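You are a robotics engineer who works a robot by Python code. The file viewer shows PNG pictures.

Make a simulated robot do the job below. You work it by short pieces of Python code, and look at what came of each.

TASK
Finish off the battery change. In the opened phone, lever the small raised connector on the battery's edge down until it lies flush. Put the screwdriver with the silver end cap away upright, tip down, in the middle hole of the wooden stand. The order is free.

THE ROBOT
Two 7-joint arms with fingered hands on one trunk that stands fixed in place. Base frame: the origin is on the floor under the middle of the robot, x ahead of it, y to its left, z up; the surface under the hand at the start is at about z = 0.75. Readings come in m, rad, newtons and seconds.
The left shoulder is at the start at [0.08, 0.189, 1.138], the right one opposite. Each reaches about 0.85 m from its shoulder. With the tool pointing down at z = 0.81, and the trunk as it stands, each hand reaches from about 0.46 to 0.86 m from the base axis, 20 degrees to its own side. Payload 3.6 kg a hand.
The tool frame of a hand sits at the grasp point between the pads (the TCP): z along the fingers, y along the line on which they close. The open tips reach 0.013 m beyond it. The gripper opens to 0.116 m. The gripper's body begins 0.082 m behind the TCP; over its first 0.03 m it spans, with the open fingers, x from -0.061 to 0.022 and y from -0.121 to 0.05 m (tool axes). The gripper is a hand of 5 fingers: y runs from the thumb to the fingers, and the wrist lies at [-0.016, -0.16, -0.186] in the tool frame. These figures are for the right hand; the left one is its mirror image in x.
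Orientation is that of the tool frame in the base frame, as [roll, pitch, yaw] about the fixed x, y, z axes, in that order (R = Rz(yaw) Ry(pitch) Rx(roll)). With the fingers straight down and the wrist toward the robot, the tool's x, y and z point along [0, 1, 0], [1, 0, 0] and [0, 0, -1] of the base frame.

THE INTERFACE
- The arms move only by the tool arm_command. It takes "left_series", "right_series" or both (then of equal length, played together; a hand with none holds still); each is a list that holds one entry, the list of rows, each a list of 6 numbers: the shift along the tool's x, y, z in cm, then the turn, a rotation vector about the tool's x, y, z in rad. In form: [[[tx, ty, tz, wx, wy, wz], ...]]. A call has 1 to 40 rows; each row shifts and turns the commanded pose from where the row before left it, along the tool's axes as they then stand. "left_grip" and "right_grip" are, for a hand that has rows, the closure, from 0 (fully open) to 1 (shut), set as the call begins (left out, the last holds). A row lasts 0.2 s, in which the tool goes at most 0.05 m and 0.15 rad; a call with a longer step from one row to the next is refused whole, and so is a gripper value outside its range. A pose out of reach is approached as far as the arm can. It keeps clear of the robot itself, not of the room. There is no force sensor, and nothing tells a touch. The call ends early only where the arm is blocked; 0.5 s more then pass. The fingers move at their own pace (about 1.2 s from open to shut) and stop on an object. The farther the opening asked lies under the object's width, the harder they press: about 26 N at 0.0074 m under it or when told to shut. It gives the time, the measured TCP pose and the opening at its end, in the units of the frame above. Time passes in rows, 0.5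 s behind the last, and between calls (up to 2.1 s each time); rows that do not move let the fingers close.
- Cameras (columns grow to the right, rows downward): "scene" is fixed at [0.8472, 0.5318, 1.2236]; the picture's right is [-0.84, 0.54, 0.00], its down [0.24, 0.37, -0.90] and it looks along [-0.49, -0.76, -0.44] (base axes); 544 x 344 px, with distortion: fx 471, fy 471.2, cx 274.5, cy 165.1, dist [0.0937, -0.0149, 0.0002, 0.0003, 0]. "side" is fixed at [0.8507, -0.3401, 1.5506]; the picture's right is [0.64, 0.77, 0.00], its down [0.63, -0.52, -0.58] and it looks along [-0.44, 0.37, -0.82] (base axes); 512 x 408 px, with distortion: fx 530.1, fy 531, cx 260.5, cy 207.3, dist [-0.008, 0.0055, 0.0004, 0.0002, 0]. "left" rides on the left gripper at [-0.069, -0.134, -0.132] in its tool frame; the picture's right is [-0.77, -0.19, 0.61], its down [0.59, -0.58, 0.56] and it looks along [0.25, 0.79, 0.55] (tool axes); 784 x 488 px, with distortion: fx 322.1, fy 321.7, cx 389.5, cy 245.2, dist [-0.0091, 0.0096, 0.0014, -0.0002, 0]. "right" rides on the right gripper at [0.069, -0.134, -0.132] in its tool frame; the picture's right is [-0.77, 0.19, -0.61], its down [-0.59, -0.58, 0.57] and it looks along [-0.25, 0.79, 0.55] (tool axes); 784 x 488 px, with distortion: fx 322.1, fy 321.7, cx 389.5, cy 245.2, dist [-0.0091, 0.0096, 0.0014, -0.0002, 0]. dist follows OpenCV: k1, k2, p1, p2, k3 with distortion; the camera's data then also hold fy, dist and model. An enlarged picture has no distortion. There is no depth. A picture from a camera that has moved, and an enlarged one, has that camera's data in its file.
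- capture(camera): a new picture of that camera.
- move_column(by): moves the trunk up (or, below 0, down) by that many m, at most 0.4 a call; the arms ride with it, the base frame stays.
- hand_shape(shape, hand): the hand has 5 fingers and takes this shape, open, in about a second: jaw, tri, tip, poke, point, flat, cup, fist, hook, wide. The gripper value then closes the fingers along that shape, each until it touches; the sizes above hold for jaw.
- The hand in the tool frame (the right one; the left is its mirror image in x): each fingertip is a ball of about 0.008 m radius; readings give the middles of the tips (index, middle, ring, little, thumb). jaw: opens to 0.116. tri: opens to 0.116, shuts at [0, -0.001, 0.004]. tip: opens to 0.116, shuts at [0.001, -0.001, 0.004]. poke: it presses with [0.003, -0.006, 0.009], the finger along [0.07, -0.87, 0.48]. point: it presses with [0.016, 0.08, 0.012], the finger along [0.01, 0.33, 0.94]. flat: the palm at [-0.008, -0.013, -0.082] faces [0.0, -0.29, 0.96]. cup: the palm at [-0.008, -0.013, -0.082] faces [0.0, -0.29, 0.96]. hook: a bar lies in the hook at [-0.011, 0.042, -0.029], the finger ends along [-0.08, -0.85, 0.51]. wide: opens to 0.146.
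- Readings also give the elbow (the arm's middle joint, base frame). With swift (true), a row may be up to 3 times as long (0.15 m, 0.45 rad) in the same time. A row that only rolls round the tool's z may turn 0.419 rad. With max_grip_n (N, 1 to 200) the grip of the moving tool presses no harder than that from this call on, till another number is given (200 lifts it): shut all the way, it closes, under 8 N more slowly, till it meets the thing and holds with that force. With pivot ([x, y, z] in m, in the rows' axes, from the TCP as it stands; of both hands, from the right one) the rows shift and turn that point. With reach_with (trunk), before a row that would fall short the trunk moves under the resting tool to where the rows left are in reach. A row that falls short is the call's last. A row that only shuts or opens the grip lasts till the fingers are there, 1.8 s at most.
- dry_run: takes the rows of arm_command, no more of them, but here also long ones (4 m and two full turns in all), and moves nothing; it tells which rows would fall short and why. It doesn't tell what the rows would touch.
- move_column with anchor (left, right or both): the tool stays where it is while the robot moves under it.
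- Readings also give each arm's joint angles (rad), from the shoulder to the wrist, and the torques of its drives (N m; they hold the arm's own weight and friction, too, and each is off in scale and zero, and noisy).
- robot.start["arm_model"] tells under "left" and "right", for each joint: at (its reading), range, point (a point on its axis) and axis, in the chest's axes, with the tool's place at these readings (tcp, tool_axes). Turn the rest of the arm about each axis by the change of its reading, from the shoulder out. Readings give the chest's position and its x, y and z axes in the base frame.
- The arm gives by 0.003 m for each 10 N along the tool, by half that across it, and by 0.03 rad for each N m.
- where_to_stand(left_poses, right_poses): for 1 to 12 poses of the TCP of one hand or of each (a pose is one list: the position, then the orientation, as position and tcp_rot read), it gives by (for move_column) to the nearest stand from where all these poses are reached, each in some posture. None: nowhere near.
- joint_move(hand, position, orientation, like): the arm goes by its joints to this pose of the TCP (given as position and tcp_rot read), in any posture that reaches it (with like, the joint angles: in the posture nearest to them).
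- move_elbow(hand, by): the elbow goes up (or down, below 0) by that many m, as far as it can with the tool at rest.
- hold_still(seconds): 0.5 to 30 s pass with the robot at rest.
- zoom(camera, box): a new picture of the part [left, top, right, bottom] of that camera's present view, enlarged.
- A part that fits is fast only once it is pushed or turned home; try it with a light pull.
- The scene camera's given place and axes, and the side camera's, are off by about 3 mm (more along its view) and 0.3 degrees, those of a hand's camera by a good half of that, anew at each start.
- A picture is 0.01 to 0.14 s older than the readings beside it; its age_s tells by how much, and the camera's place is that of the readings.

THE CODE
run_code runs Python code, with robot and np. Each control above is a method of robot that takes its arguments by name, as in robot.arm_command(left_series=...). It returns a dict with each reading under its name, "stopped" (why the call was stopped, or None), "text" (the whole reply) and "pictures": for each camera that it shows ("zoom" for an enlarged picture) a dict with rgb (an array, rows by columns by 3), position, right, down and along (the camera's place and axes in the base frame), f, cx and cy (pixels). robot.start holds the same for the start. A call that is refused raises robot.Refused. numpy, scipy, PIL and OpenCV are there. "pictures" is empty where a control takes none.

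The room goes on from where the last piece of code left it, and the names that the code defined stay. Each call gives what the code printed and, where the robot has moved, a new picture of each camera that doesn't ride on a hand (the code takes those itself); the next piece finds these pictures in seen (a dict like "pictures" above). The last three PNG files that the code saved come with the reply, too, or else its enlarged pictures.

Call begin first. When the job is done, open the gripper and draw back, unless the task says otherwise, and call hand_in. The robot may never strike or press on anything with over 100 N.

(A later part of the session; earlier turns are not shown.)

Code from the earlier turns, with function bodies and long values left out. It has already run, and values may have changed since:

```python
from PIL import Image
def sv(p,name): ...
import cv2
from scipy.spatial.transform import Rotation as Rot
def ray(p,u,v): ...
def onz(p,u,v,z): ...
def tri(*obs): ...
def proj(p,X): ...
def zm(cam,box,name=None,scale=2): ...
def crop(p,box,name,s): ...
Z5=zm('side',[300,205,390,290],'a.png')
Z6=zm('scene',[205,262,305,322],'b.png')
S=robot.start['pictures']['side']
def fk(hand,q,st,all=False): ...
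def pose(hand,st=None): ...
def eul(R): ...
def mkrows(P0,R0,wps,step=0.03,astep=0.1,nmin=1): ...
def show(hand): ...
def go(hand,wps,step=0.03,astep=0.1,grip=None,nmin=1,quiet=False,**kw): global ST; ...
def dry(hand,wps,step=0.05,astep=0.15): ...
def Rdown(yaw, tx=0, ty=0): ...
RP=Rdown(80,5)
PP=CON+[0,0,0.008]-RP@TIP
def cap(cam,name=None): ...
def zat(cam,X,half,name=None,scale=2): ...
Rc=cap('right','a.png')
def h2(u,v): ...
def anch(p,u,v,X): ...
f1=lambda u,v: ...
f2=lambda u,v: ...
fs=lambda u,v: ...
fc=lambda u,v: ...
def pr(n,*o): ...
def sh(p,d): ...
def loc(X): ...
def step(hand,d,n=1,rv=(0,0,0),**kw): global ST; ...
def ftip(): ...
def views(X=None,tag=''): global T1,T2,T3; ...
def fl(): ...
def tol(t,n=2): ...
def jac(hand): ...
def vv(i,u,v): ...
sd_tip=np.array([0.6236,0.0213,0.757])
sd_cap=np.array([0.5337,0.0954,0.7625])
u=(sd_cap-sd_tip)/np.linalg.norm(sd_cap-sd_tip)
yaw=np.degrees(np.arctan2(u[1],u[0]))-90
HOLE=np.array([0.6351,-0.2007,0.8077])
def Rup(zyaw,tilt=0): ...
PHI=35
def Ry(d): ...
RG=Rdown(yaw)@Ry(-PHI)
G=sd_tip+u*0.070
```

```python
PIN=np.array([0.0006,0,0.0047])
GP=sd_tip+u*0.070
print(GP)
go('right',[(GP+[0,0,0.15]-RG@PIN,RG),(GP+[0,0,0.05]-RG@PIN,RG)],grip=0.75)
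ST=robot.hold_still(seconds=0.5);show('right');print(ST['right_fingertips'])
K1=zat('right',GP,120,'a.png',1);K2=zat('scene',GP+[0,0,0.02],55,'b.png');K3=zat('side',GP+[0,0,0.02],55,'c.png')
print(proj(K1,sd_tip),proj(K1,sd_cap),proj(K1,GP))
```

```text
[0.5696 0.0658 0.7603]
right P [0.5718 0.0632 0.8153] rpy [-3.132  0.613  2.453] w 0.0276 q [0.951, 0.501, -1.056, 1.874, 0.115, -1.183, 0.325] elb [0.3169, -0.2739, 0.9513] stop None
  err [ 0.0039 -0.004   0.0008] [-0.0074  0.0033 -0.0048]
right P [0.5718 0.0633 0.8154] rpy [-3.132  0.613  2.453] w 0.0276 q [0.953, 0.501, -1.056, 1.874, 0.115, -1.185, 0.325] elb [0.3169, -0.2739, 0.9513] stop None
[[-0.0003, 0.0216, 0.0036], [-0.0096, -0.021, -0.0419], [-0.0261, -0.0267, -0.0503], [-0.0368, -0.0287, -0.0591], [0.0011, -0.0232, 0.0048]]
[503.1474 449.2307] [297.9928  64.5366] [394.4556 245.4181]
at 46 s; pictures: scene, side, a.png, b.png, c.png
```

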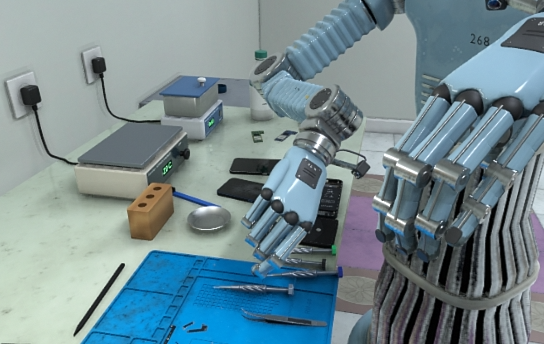

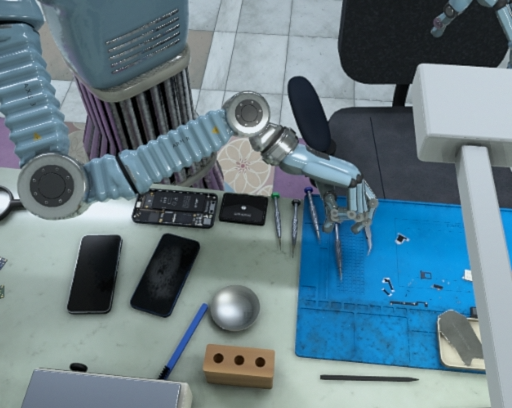

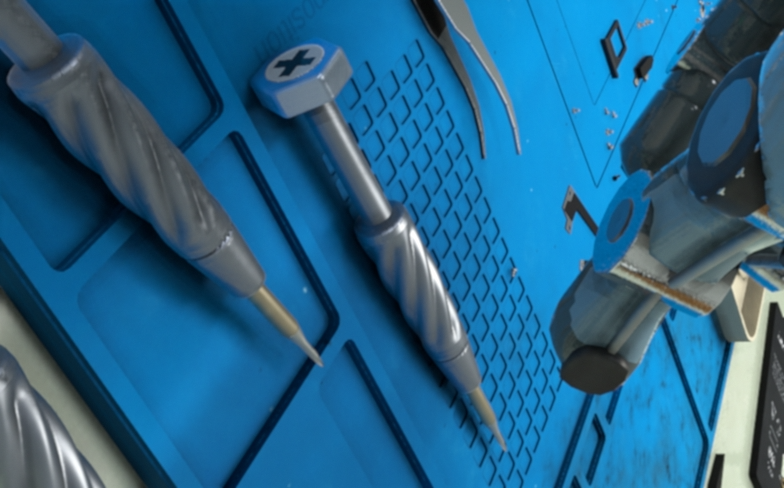

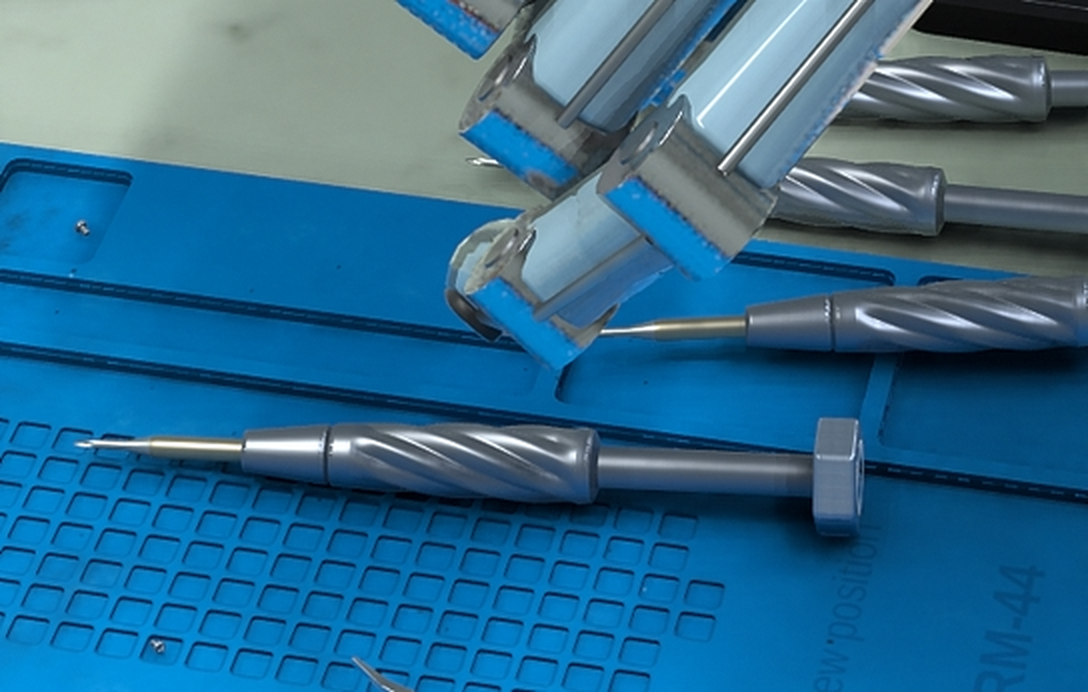

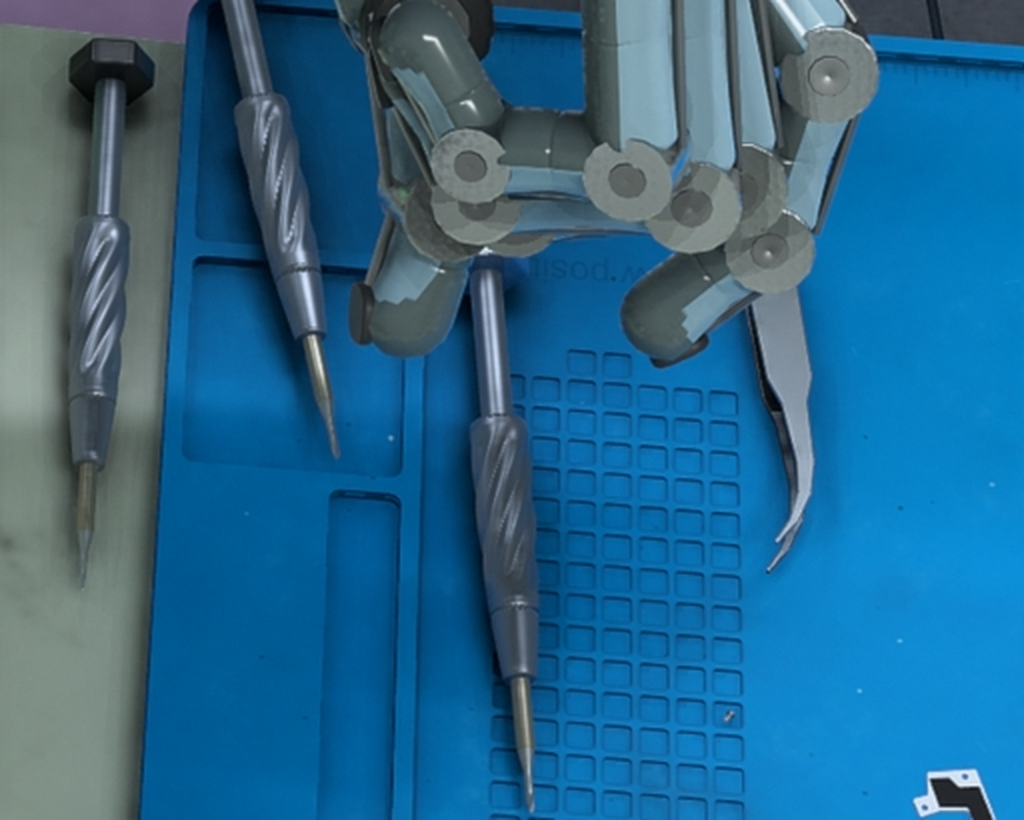

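```python
P,R=pose('right')
EG=Rdown(yaw).T.copy();EG[2]*=-1   # along(tip->cap), across(+fingers), up
def lg(X): return (EG@(X-GP)*1000).round(1)
X,e=tri((K3,768/2,252/2),(K2,497/2,253/2));print('DIP face',lg(X),e,R.T@(X-P))
X,e=tri((K3,828/2,75/2),(K2,642/2,145/2));print('PIP face',lg(X),e,R.T@(X-P))
fi=P+R@ST['right_fingertips'][0];th=P+R@ST['right_fingertips'][4]
print('index',lg(fi),proj(K3,fi)*2,proj(K2,fi)*2,proj(K1,fi));print('thumb',lg(th),proj(K3,th)*2,proj(K2,th)*2,proj(K1,th))
for a in [(720,495),(765,400),(763,298),(718,300),(740,180),(700,180)]:
    print(a,lg(onz(Z5,a[0]/2,a[1]/2,0.762)))
print('tw',lg(tri((Z5,763/2,298/2),(Z6,680/2,590/2))[0]),lg(tri((Z5,725/2,320/2),(Z6,660/2,636/2))[0]))
print('blue tip',lg(tri((Z5,273/2,378/2),(Z6,647/2,172/2))[0]),'ring',lg(tri((Z5,231/2,186/2),(Z6,927/2,160/2))[0]))
print('tip 3cam',tri((K1,505,453),(Z5,474/2,744/2),(Z6,93/2,293/2)),tri((K1,505,453),(Z5,474/2,744/2)),tri((K1,505,453),(Z6,93/2,293/2)))
print('cap',tri((K1,296,64),(Z6,957/2,325/2)))
```

```text
DIP face [ 1.2 38.8 69.3] [0.0017, 0.0017] [-0.0046  0.0392 -0.0146]
PIP face [21.5 47.1 94.8] [0.0013, 0.0013] [-0.0026  0.0472 -0.0471]
index [-5.7 21.  52.2] [661.018  347.0671] [479.5704 261.632 ] [663.1759 175.0406]
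thumb [ -5.  -23.8  50.7] [406.8178 348.0646] [531.0345  78.5756] [604.1708 352.6731]
(720, 495) [-22.2  46.4   1.7]
(765, 400) [-2.7 56.7  1.7]
(763, 298) [18.8 58.9  1.7]
(718, 300) [18.4 50.6  1.7]
(740, 180) [44.4 57.7  1.7]
(700, 180) [44.4 50.3  1.7]
tw [16.4 57.6  6.2] [15.4 53.4 -3.6]
blue tip [  1.7 -30.4  -0.3] ring [ 40.9 -35.5   1.8]
tip 3cam (array([0.6237, 0.0209, 0.7573]), [0.0005, 0.0013, 0.0013]) (array([0.6226, 0.0208, 0.7582]), [0.0003, 0.0003]) (array([0.6248, 0.0206, 0.7566]), [0.0004, 0.0004])
cap (array([0.5337, 0.0954, 0.7622]), [0.0002, 0.0002])
at 46 s; pictures: none, as the robot has not moved
```

```python
ST=robot.arm_command(right_series=[[[0]*6]*4],right_grip=0.84)
def tips():
    P,R=pose('right');return P+R@ST['right_fingertips'][0],P+R@ST['right_fingertips'][4]
def rep():
    a,b=tips();print('index',lg(a),'thumb',lg(b),'mid',lg((a+b)/2),'w',ST['right_width'],'tq',ST['right_joint torques'])
rep()
def tomid(t,n=3):
    a,b=tips();d=EG.T@(np.array(t)-EG@((a+b)/2-GP)*1000)/1000
    step('right',d,n);rep()
tomid([0,0.5,18],5)
def gv():
    global K1,K2,K3
    K1=zat('right',GP+[0,0,0.005],75);K2=zat('scene',GP+[0,0,0.01],45);K3=zat('side',GP+[0,0,0.005],43)
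    a,b=tips()
    for p,n,s in((K1,'a',1.5),(K2,'b',2),(K3,'c',2)):
        im=cv2.resize(p['rgb'],None,fx=s,fy=s,interpolation=cv2.INTER_CUBIC)
        for X in (a,b):
            q=(proj(p,X)+.5)*s-.5;rr=0.008*p['f']/np.linalg.norm(X-p['position'])*s
            cv2.circle(im,(int(q[0]),int(q[1])),int(rr),(255,0,0),1)
        q=(proj(p,GP)+.5)*s-.5;cv2.circle(im,(int(q[0]),int(q[1])),3,(255,255,0),-1)
        Image.fromarray(im).save(n+'.png')
gv()
```

```text
index [-6.4 16.7 51. ] thumb [ -4.7 -17.8  51.9] mid [-5.5 -0.5 51.4] w 0.0158 tq [18.3, 2.13, 6.93, 4.15, -1.54, 0.84, 0.13]
cmd [ -3.6345   4.3097 -33.4424] moved [ -5.9   5.8 -34.3] rot [0. 0. 0.] None
index [ 1.8 17.5 16.7] thumb [  3.5 -18.4  18.4] mid [ 2.6 -0.5 17.6] w 0.0153 tq [17.31, 2.19, 6.59, 4.59, -1.56, 0.8, 0.11]
at 49 s; pictures: scene, side, a.png, b.png, c.png
```

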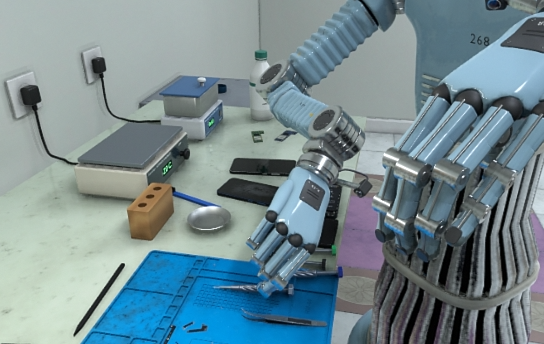

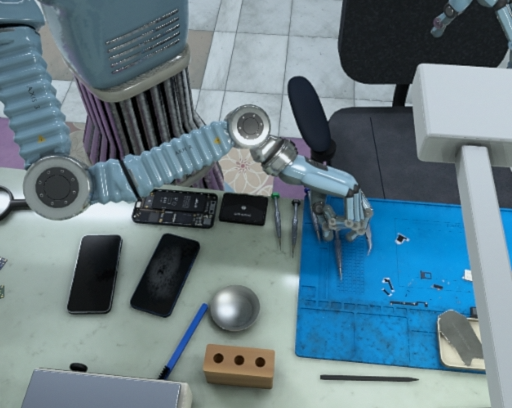

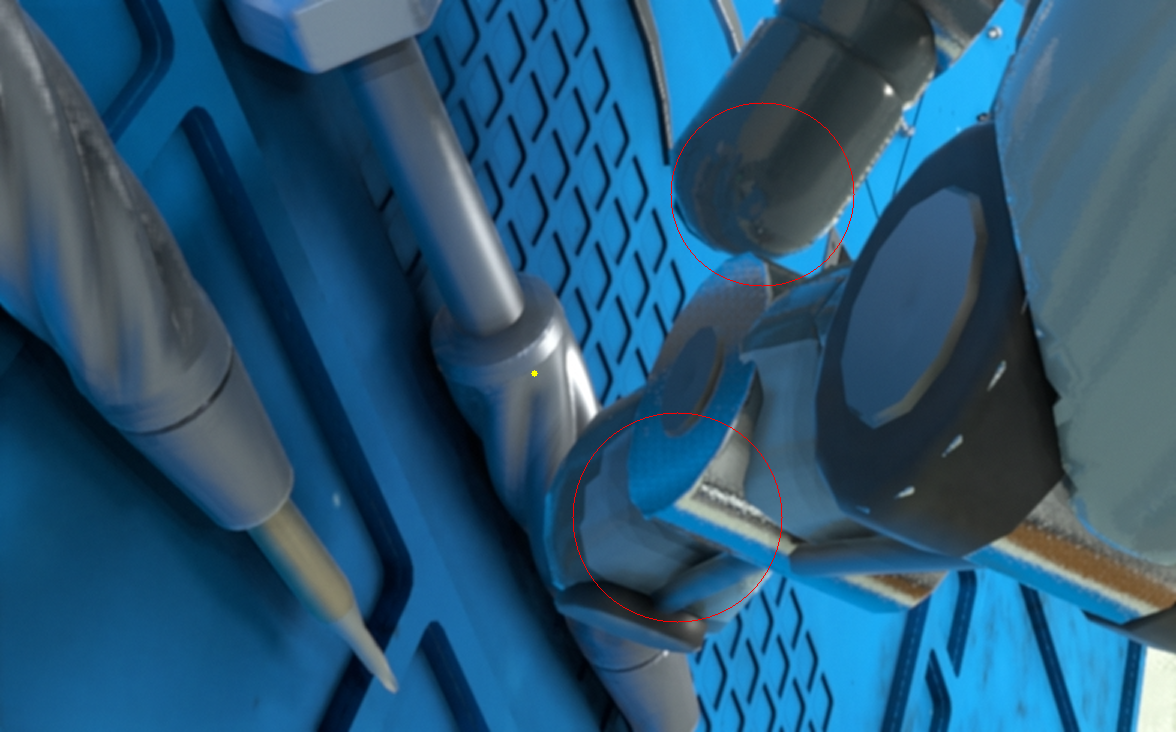

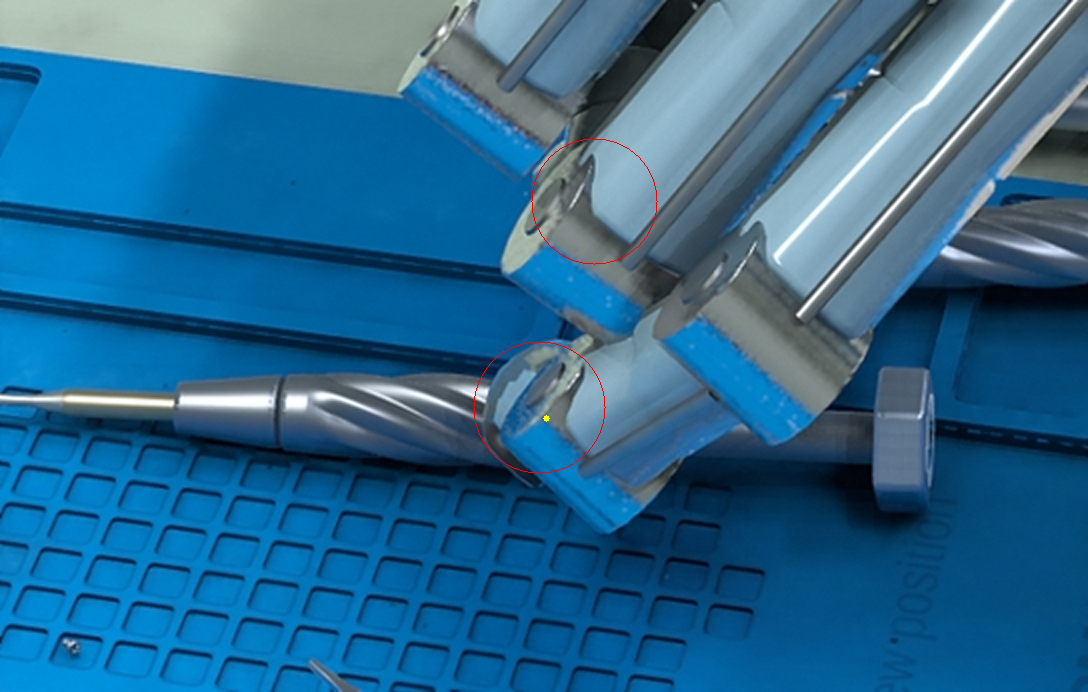

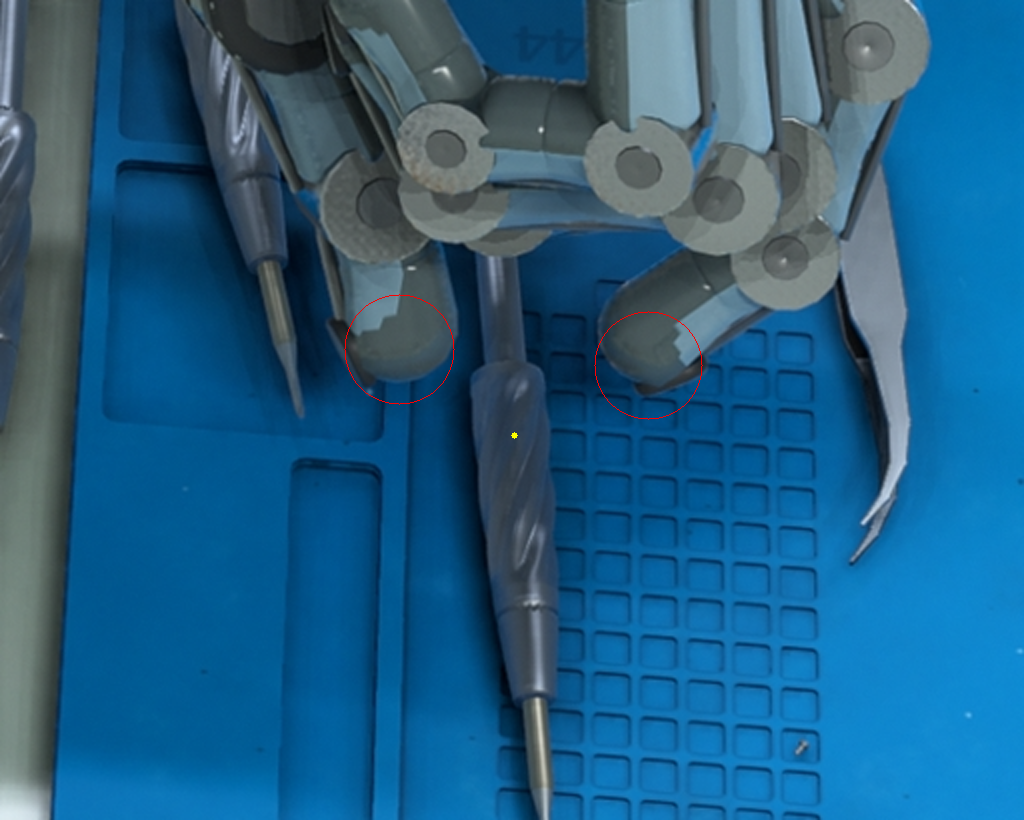

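```python
step('right',EG.T@np.array([-3.5,0.3,-6])/1000,3);rep()
step('right',EG.T@np.array([0,0,-6])/1000,3);rep()
gv()
```

```text
cmd [ 2.8916 -1.9946 -6.    ] moved [ 2.7 -3.1 -5.5] rot [0. 0. 0.] None
index [-2.3 16.8 11.2] thumb [ -0.6 -19.1  12.9] mid [-1.4 -1.2 12.1] w 0.0153 tq [16.9, 2.04, 6.61, 4.22, -1.58, 0.89, 0.09]
cmd [ 0.  0. -6.] moved [-1.2 -0.6 -6.3] rot [0. 0. 0.] None
index [-1.7 15.6  4.9] thumb [ -0.1 -20.3   6.6] mid [-0.9 -2.4  5.8] w 0.0153 tq [17.12, 1.72, 6.5, 4.66, -1.4, 0.79, 0.07]
at 50 s; pictures: scene, side, a.png, b.png, c.png
```

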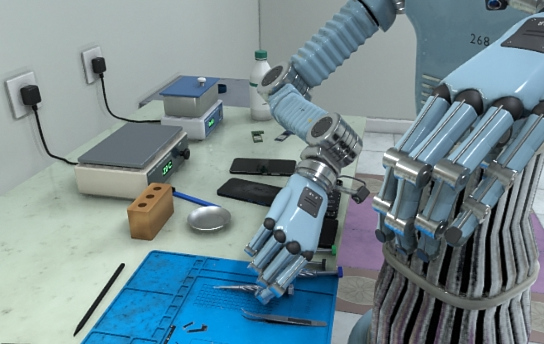

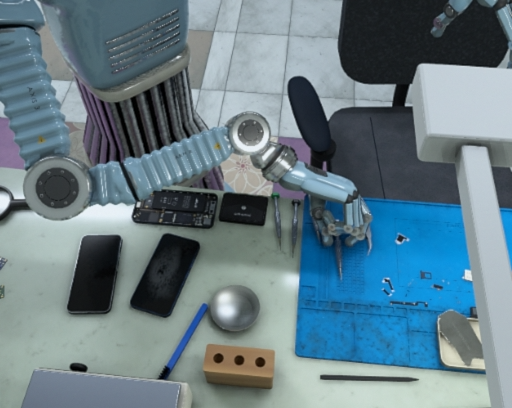

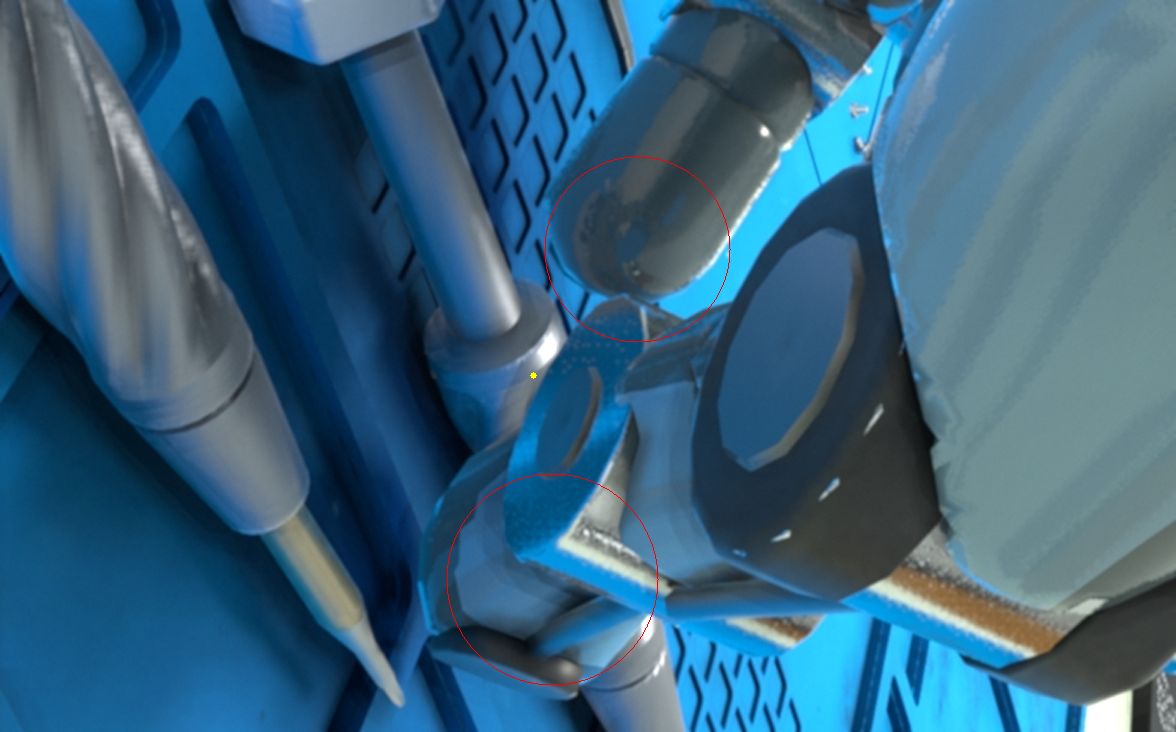

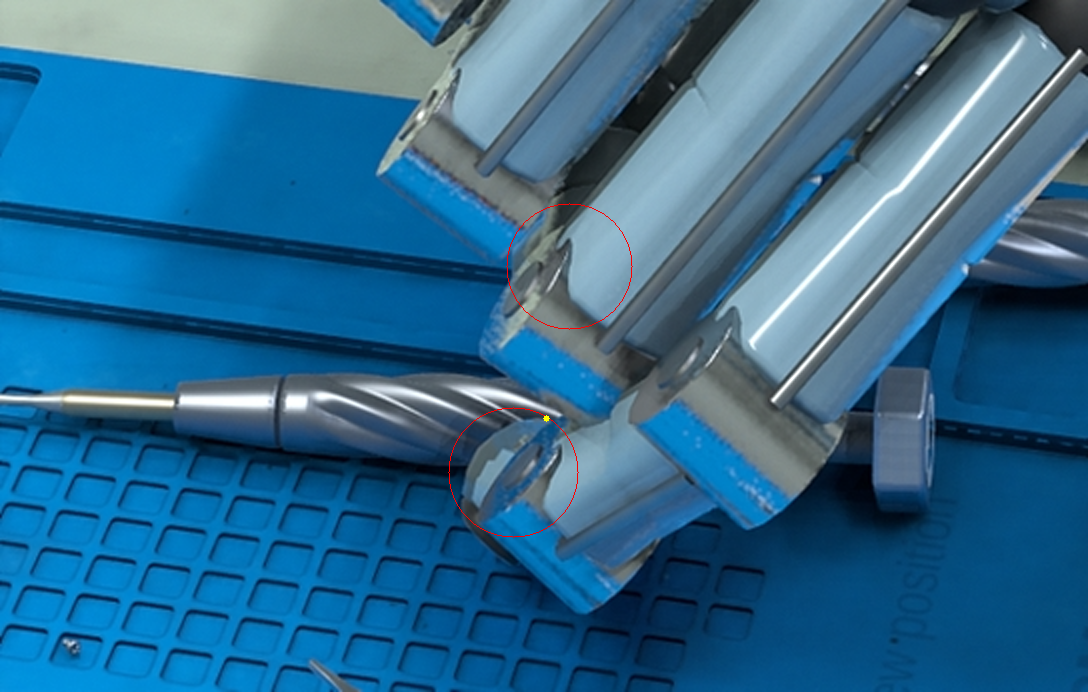

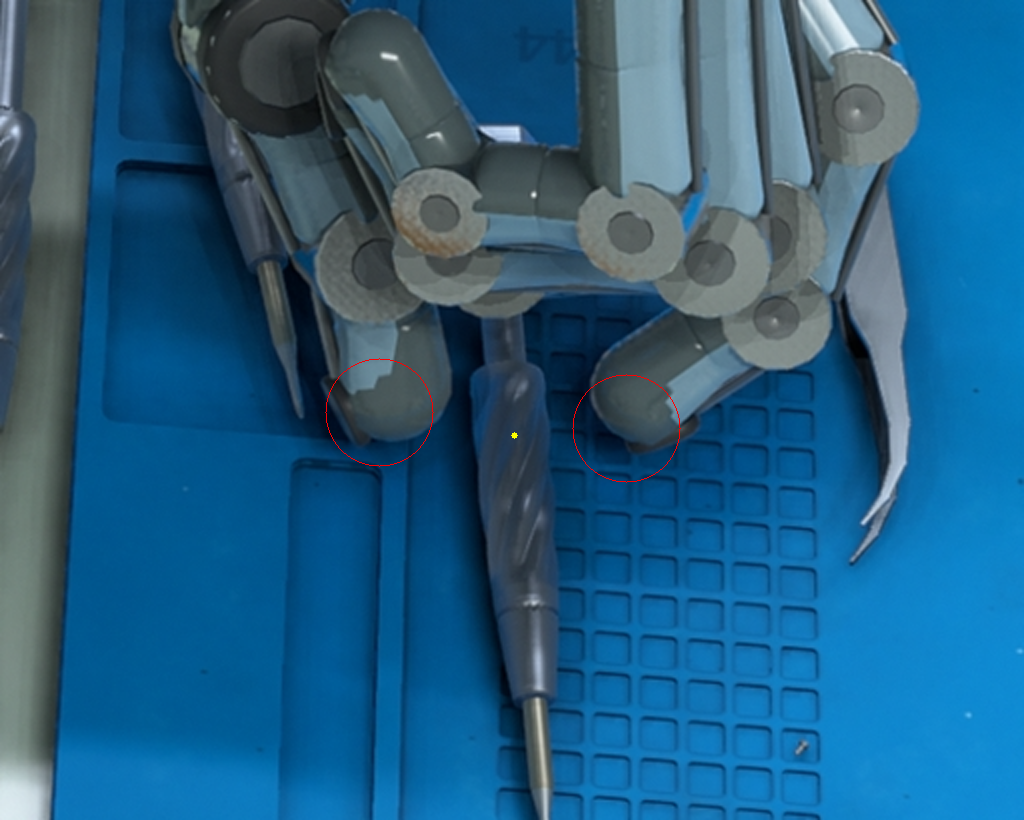

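```python
print('torque per N down',-jac('right')[:,2])
step('right',EG.T@np.array([-3,-0.5,-1.5])/1000,3);rep()
for k in range(3):
    step('right',[0,0,-0.001],2);rep();print(ST['right_fingertips'][0],ST['right_fingertips'][4])
gv()
```

```text
torque per N down [-0.5056  0.0792 -0.355  -0.2735  0.1631 -0.0868  0.004 ]
cmd [ 1.997  -2.2939 -1.5   ] moved [ 4.1 -0.8 -1.4] rot [0. 0. 0.] None
index [-5.4 17.5  3.5] thumb [ -3.7 -18.3   5.2] mid [-4.6 -0.4  4.4] w 0.0153 tq [16.69, 2.3, 6.46, 4.24, -1.31, 0.76, 0.11]
cmd [ 0.  0. -1.] moved [-1.8 -0.6 -1.2] rot [-0.001  0.001 -0.   ] None
index [-3.9 16.6  1.9] thumb [ -4.5 -22.2   3.6] mid [-4.2 -2.8  2.7] w 0.0152 tq [16.5, 2.1, 6.08, 4.03, -1.4, 0.82, 0.12]
[0.0002, 0.018, 0.0052] [-0.0012, -0.0208, 0.0045]
cmd [ 0.  0. -1.] moved [0.3 0.9 1.2] rot [ 0.001 -0.001  0.   ] None
index [-4.7 19.1  3.1] thumb [ -3.3 -27.5   3.7] mid [-4.  -4.2  3.4] w 0.0218 tq [16.54, 1.53, 6.06, 4.29, -1.08, 0.53, 0.12]
[-0.0007, 0.0196, 0.0058] [0.0001, -0.027, 0.0049]
cmd [ 0.  0. -1.] moved [-0.2  1.1 -0.5] rot [ 0.001 -0.001  0.001] None
index [-1.9 13.5  1.9] thumb [ -1.4 -17.1   2.1] mid [-1.6 -1.8  2. ] w 0.018 tq [13.86, 1.08, 4.57, 2.77, 0.01, 0.78, 0.35]
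[0.0013, 0.0133, 0.0053] [0.0016, -0.0173, 0.0051]
at 54 s; pictures: scene, side, a.png, b.png, c.png
```

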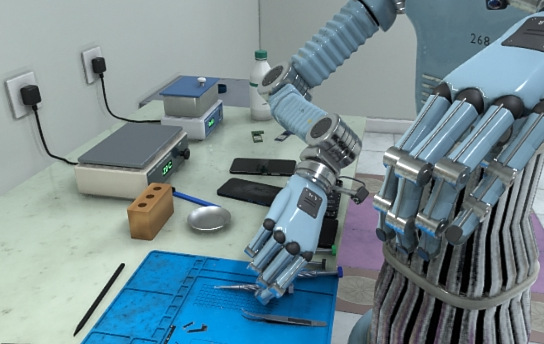

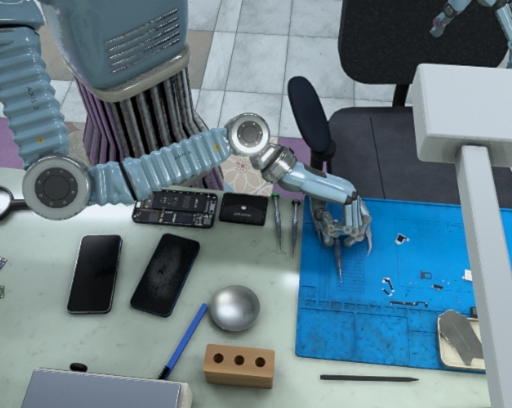

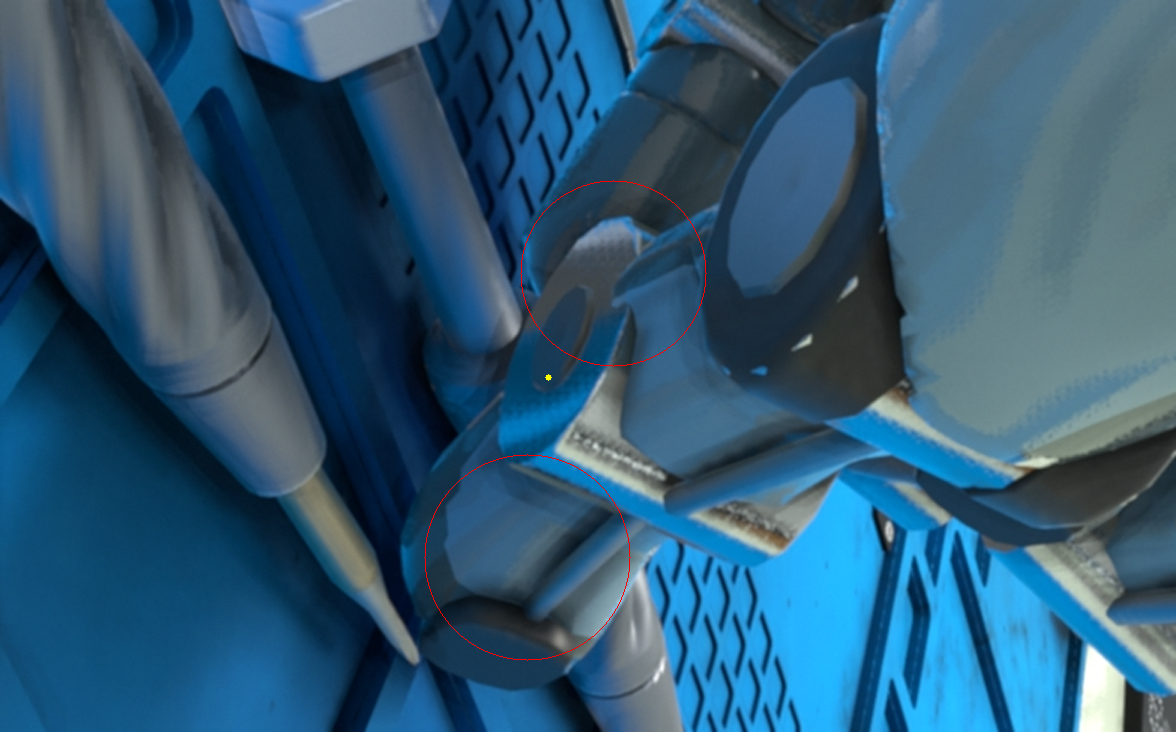

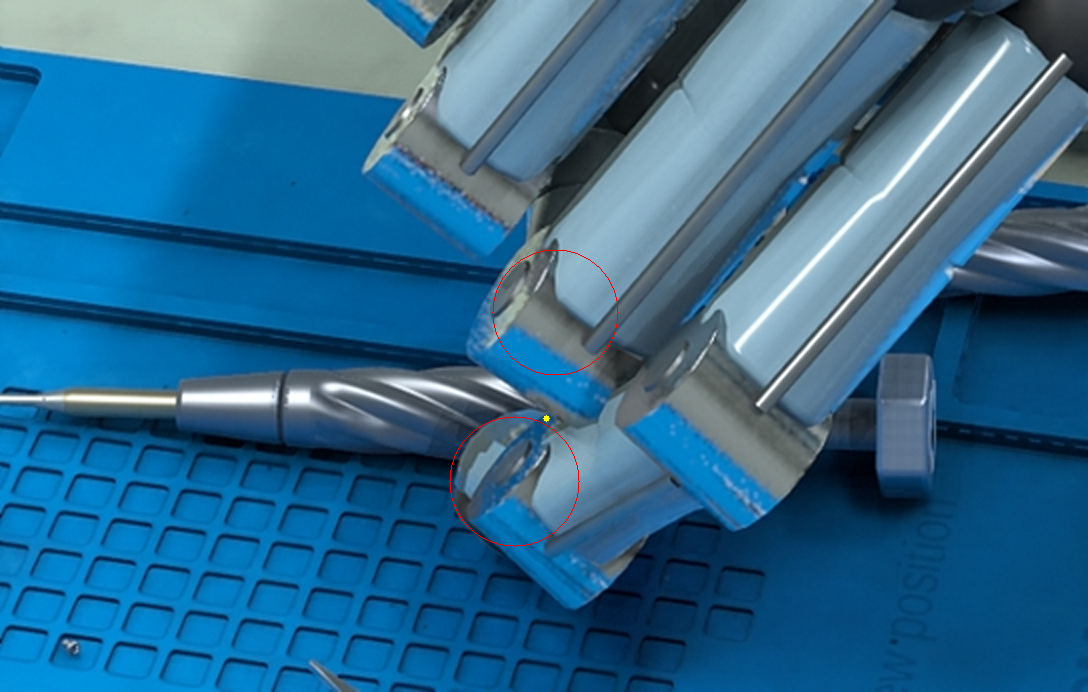

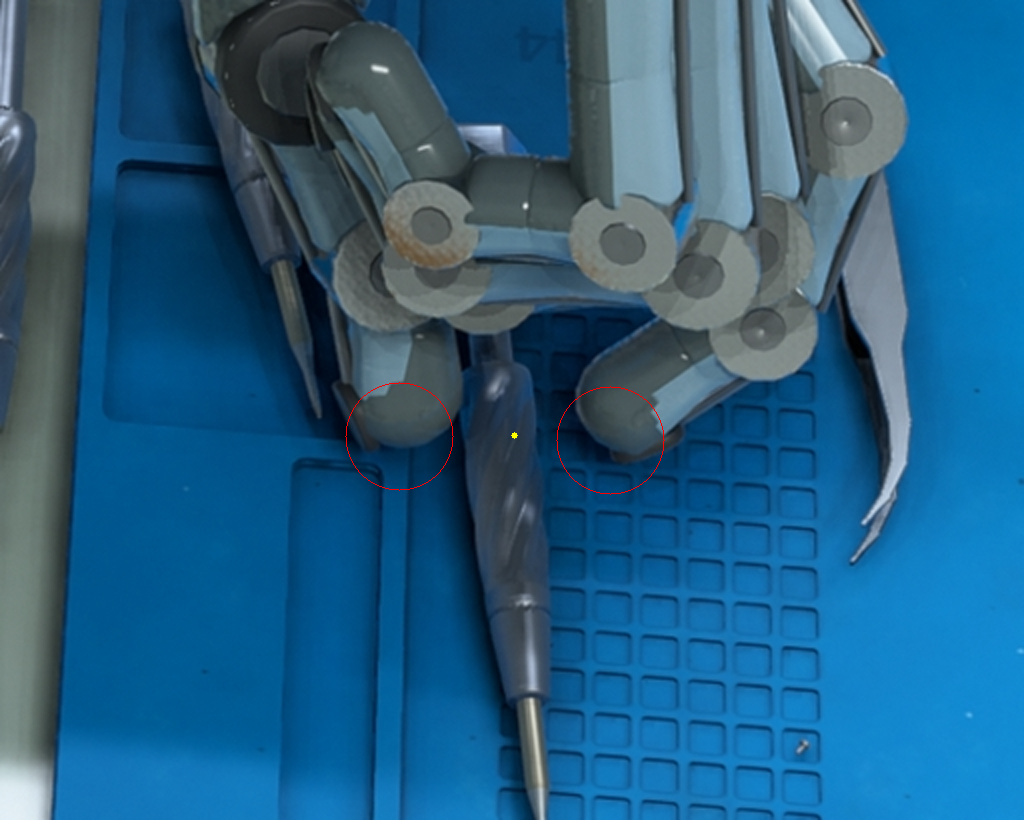

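```python
step('right',[0,0,0.0012],2);rep()
for k in range(2):
    ST=robot.hold_still(seconds=0.6);rep()
gv()
```

```text
cmd [0.  0.  1.2] moved [ 1.1 -1.3 -2.1] rot [ 0.003  0.002 -0.   ] None
index [-3.4 16.2  1.9] thumb [ -3.5 -18.4   1.6] mid [-3.5 -1.1  1.7] w 0.0218 tq [16.69, 2.59, 6.25, 3.88, -1.14, 0.5, 0.07]
index [-3.8 16.   1.9] thumb [ -2.7 -22.2   1.8] mid [-3.3 -3.1  1.9] w 0.0231 tq [16.2, 0.23, 5.67, 3.99, -1.15, 0.91, 0.25]
index [-3.4 16.2  1.9] thumb [ -3.2 -21.3   2.2] mid [-3.3 -2.6  2. ] w 0.0235 tq [16.38, 0.17, 5.9, 4.51, -1.03, 0.89, 0.19]
at 58 s; pictures: scene, side, a.png, b.png, c.png
```

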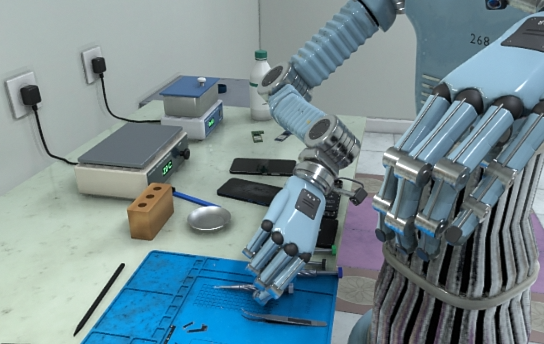

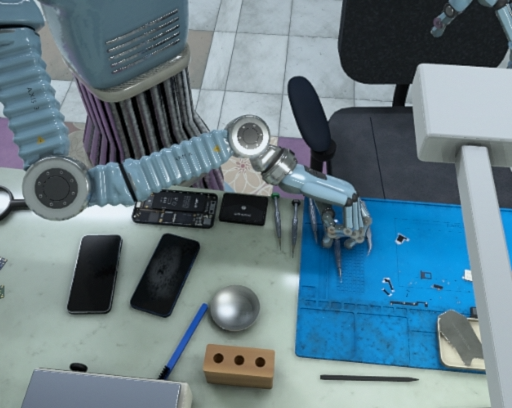

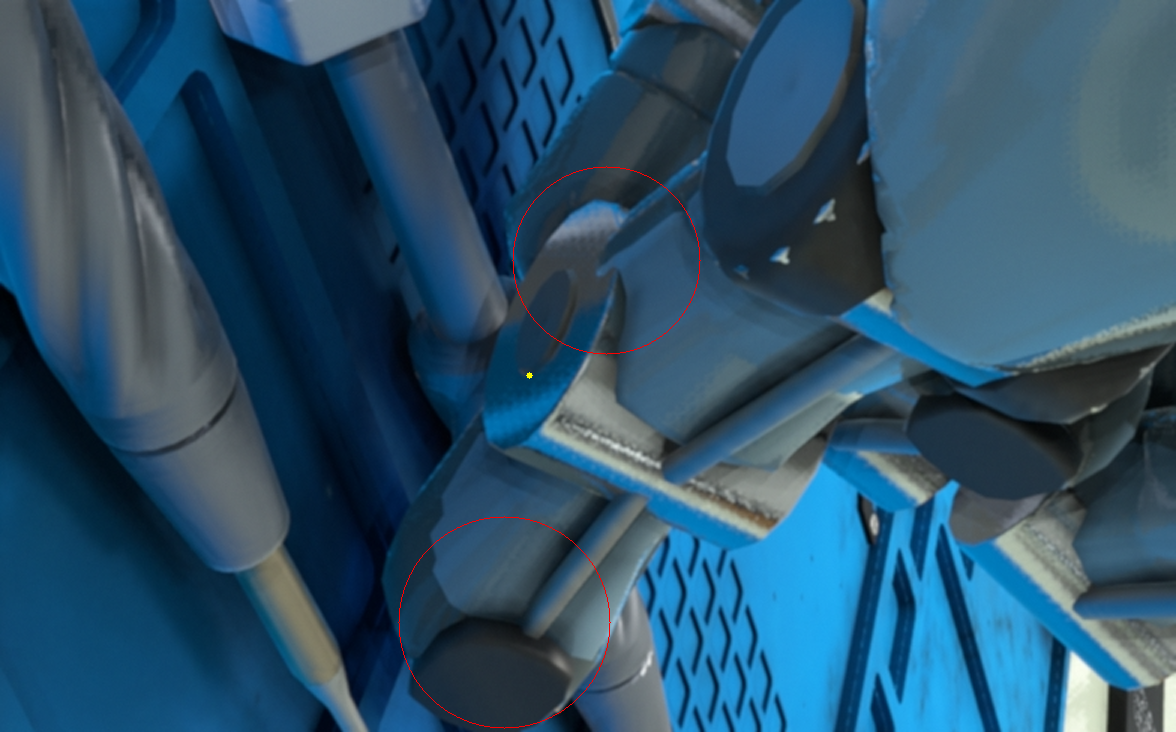

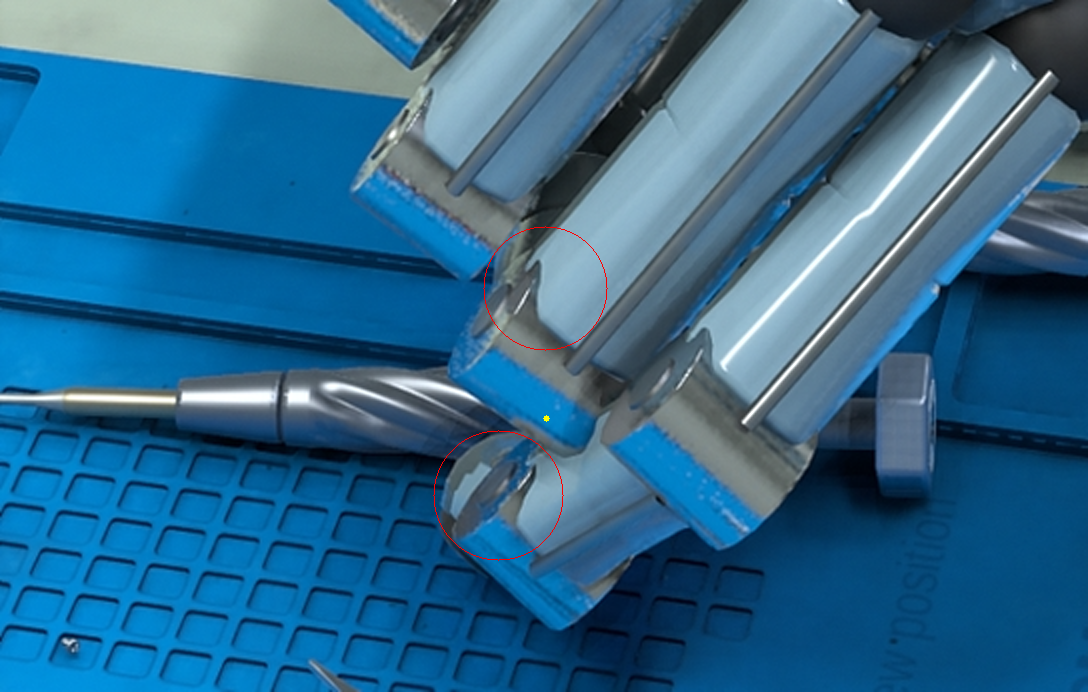

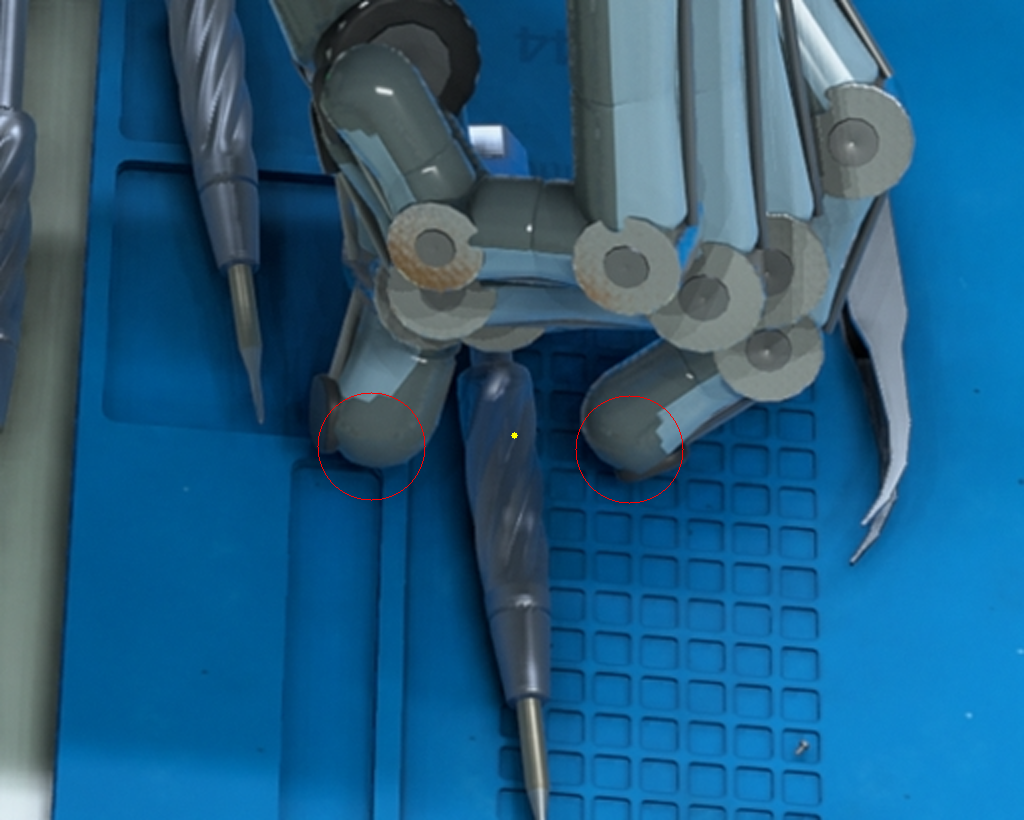

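```python
step('right',[0,0,0.003],3);rep()
for k in range(2):
    ST=robot.hold_still(seconds=0.8);rep();print(ST['right_fingertips'][0],ST['right_fingertips'][4])
gv()
```

```text
cmd [0. 0. 3.] moved [-0.4 -0.3  6. ] rot [0. 0. 0.] None
index [-4.7 16.7  6.8] thumb [ -1.9 -19.    6. ] mid [-3.3 -1.2  6.4] w 0.0212 tq [18.17, 1.22, 6.52, 4.37, -1.36, 0.65, 0.09]
index [-5.1 17.1  5.8] thumb [ -3.7 -18.8   8.2] mid [-4.4 -0.8  7. ] w 0.0168 tq [18.48, 1.79, 6.41, 4.06, -1.46, 0.78, 0.15]
[-0.0003, 0.0172, 0.0052] [-0.0005, -0.0187, 0.0027]
index [-5.1 17.2  5.8] thumb [ -3.8 -18.7   8.2] mid [-4.5 -0.8  7. ] w 0.0162 tq [17.82, 1.21, 6.53, 4.5, -1.48, 0.81, 0.12]
[-0.0003, 0.0172, 0.0052] [-0.0005, -0.0187, 0.0027]
at 61 s; pictures: scene, side, a.png, b.png, c.png
```

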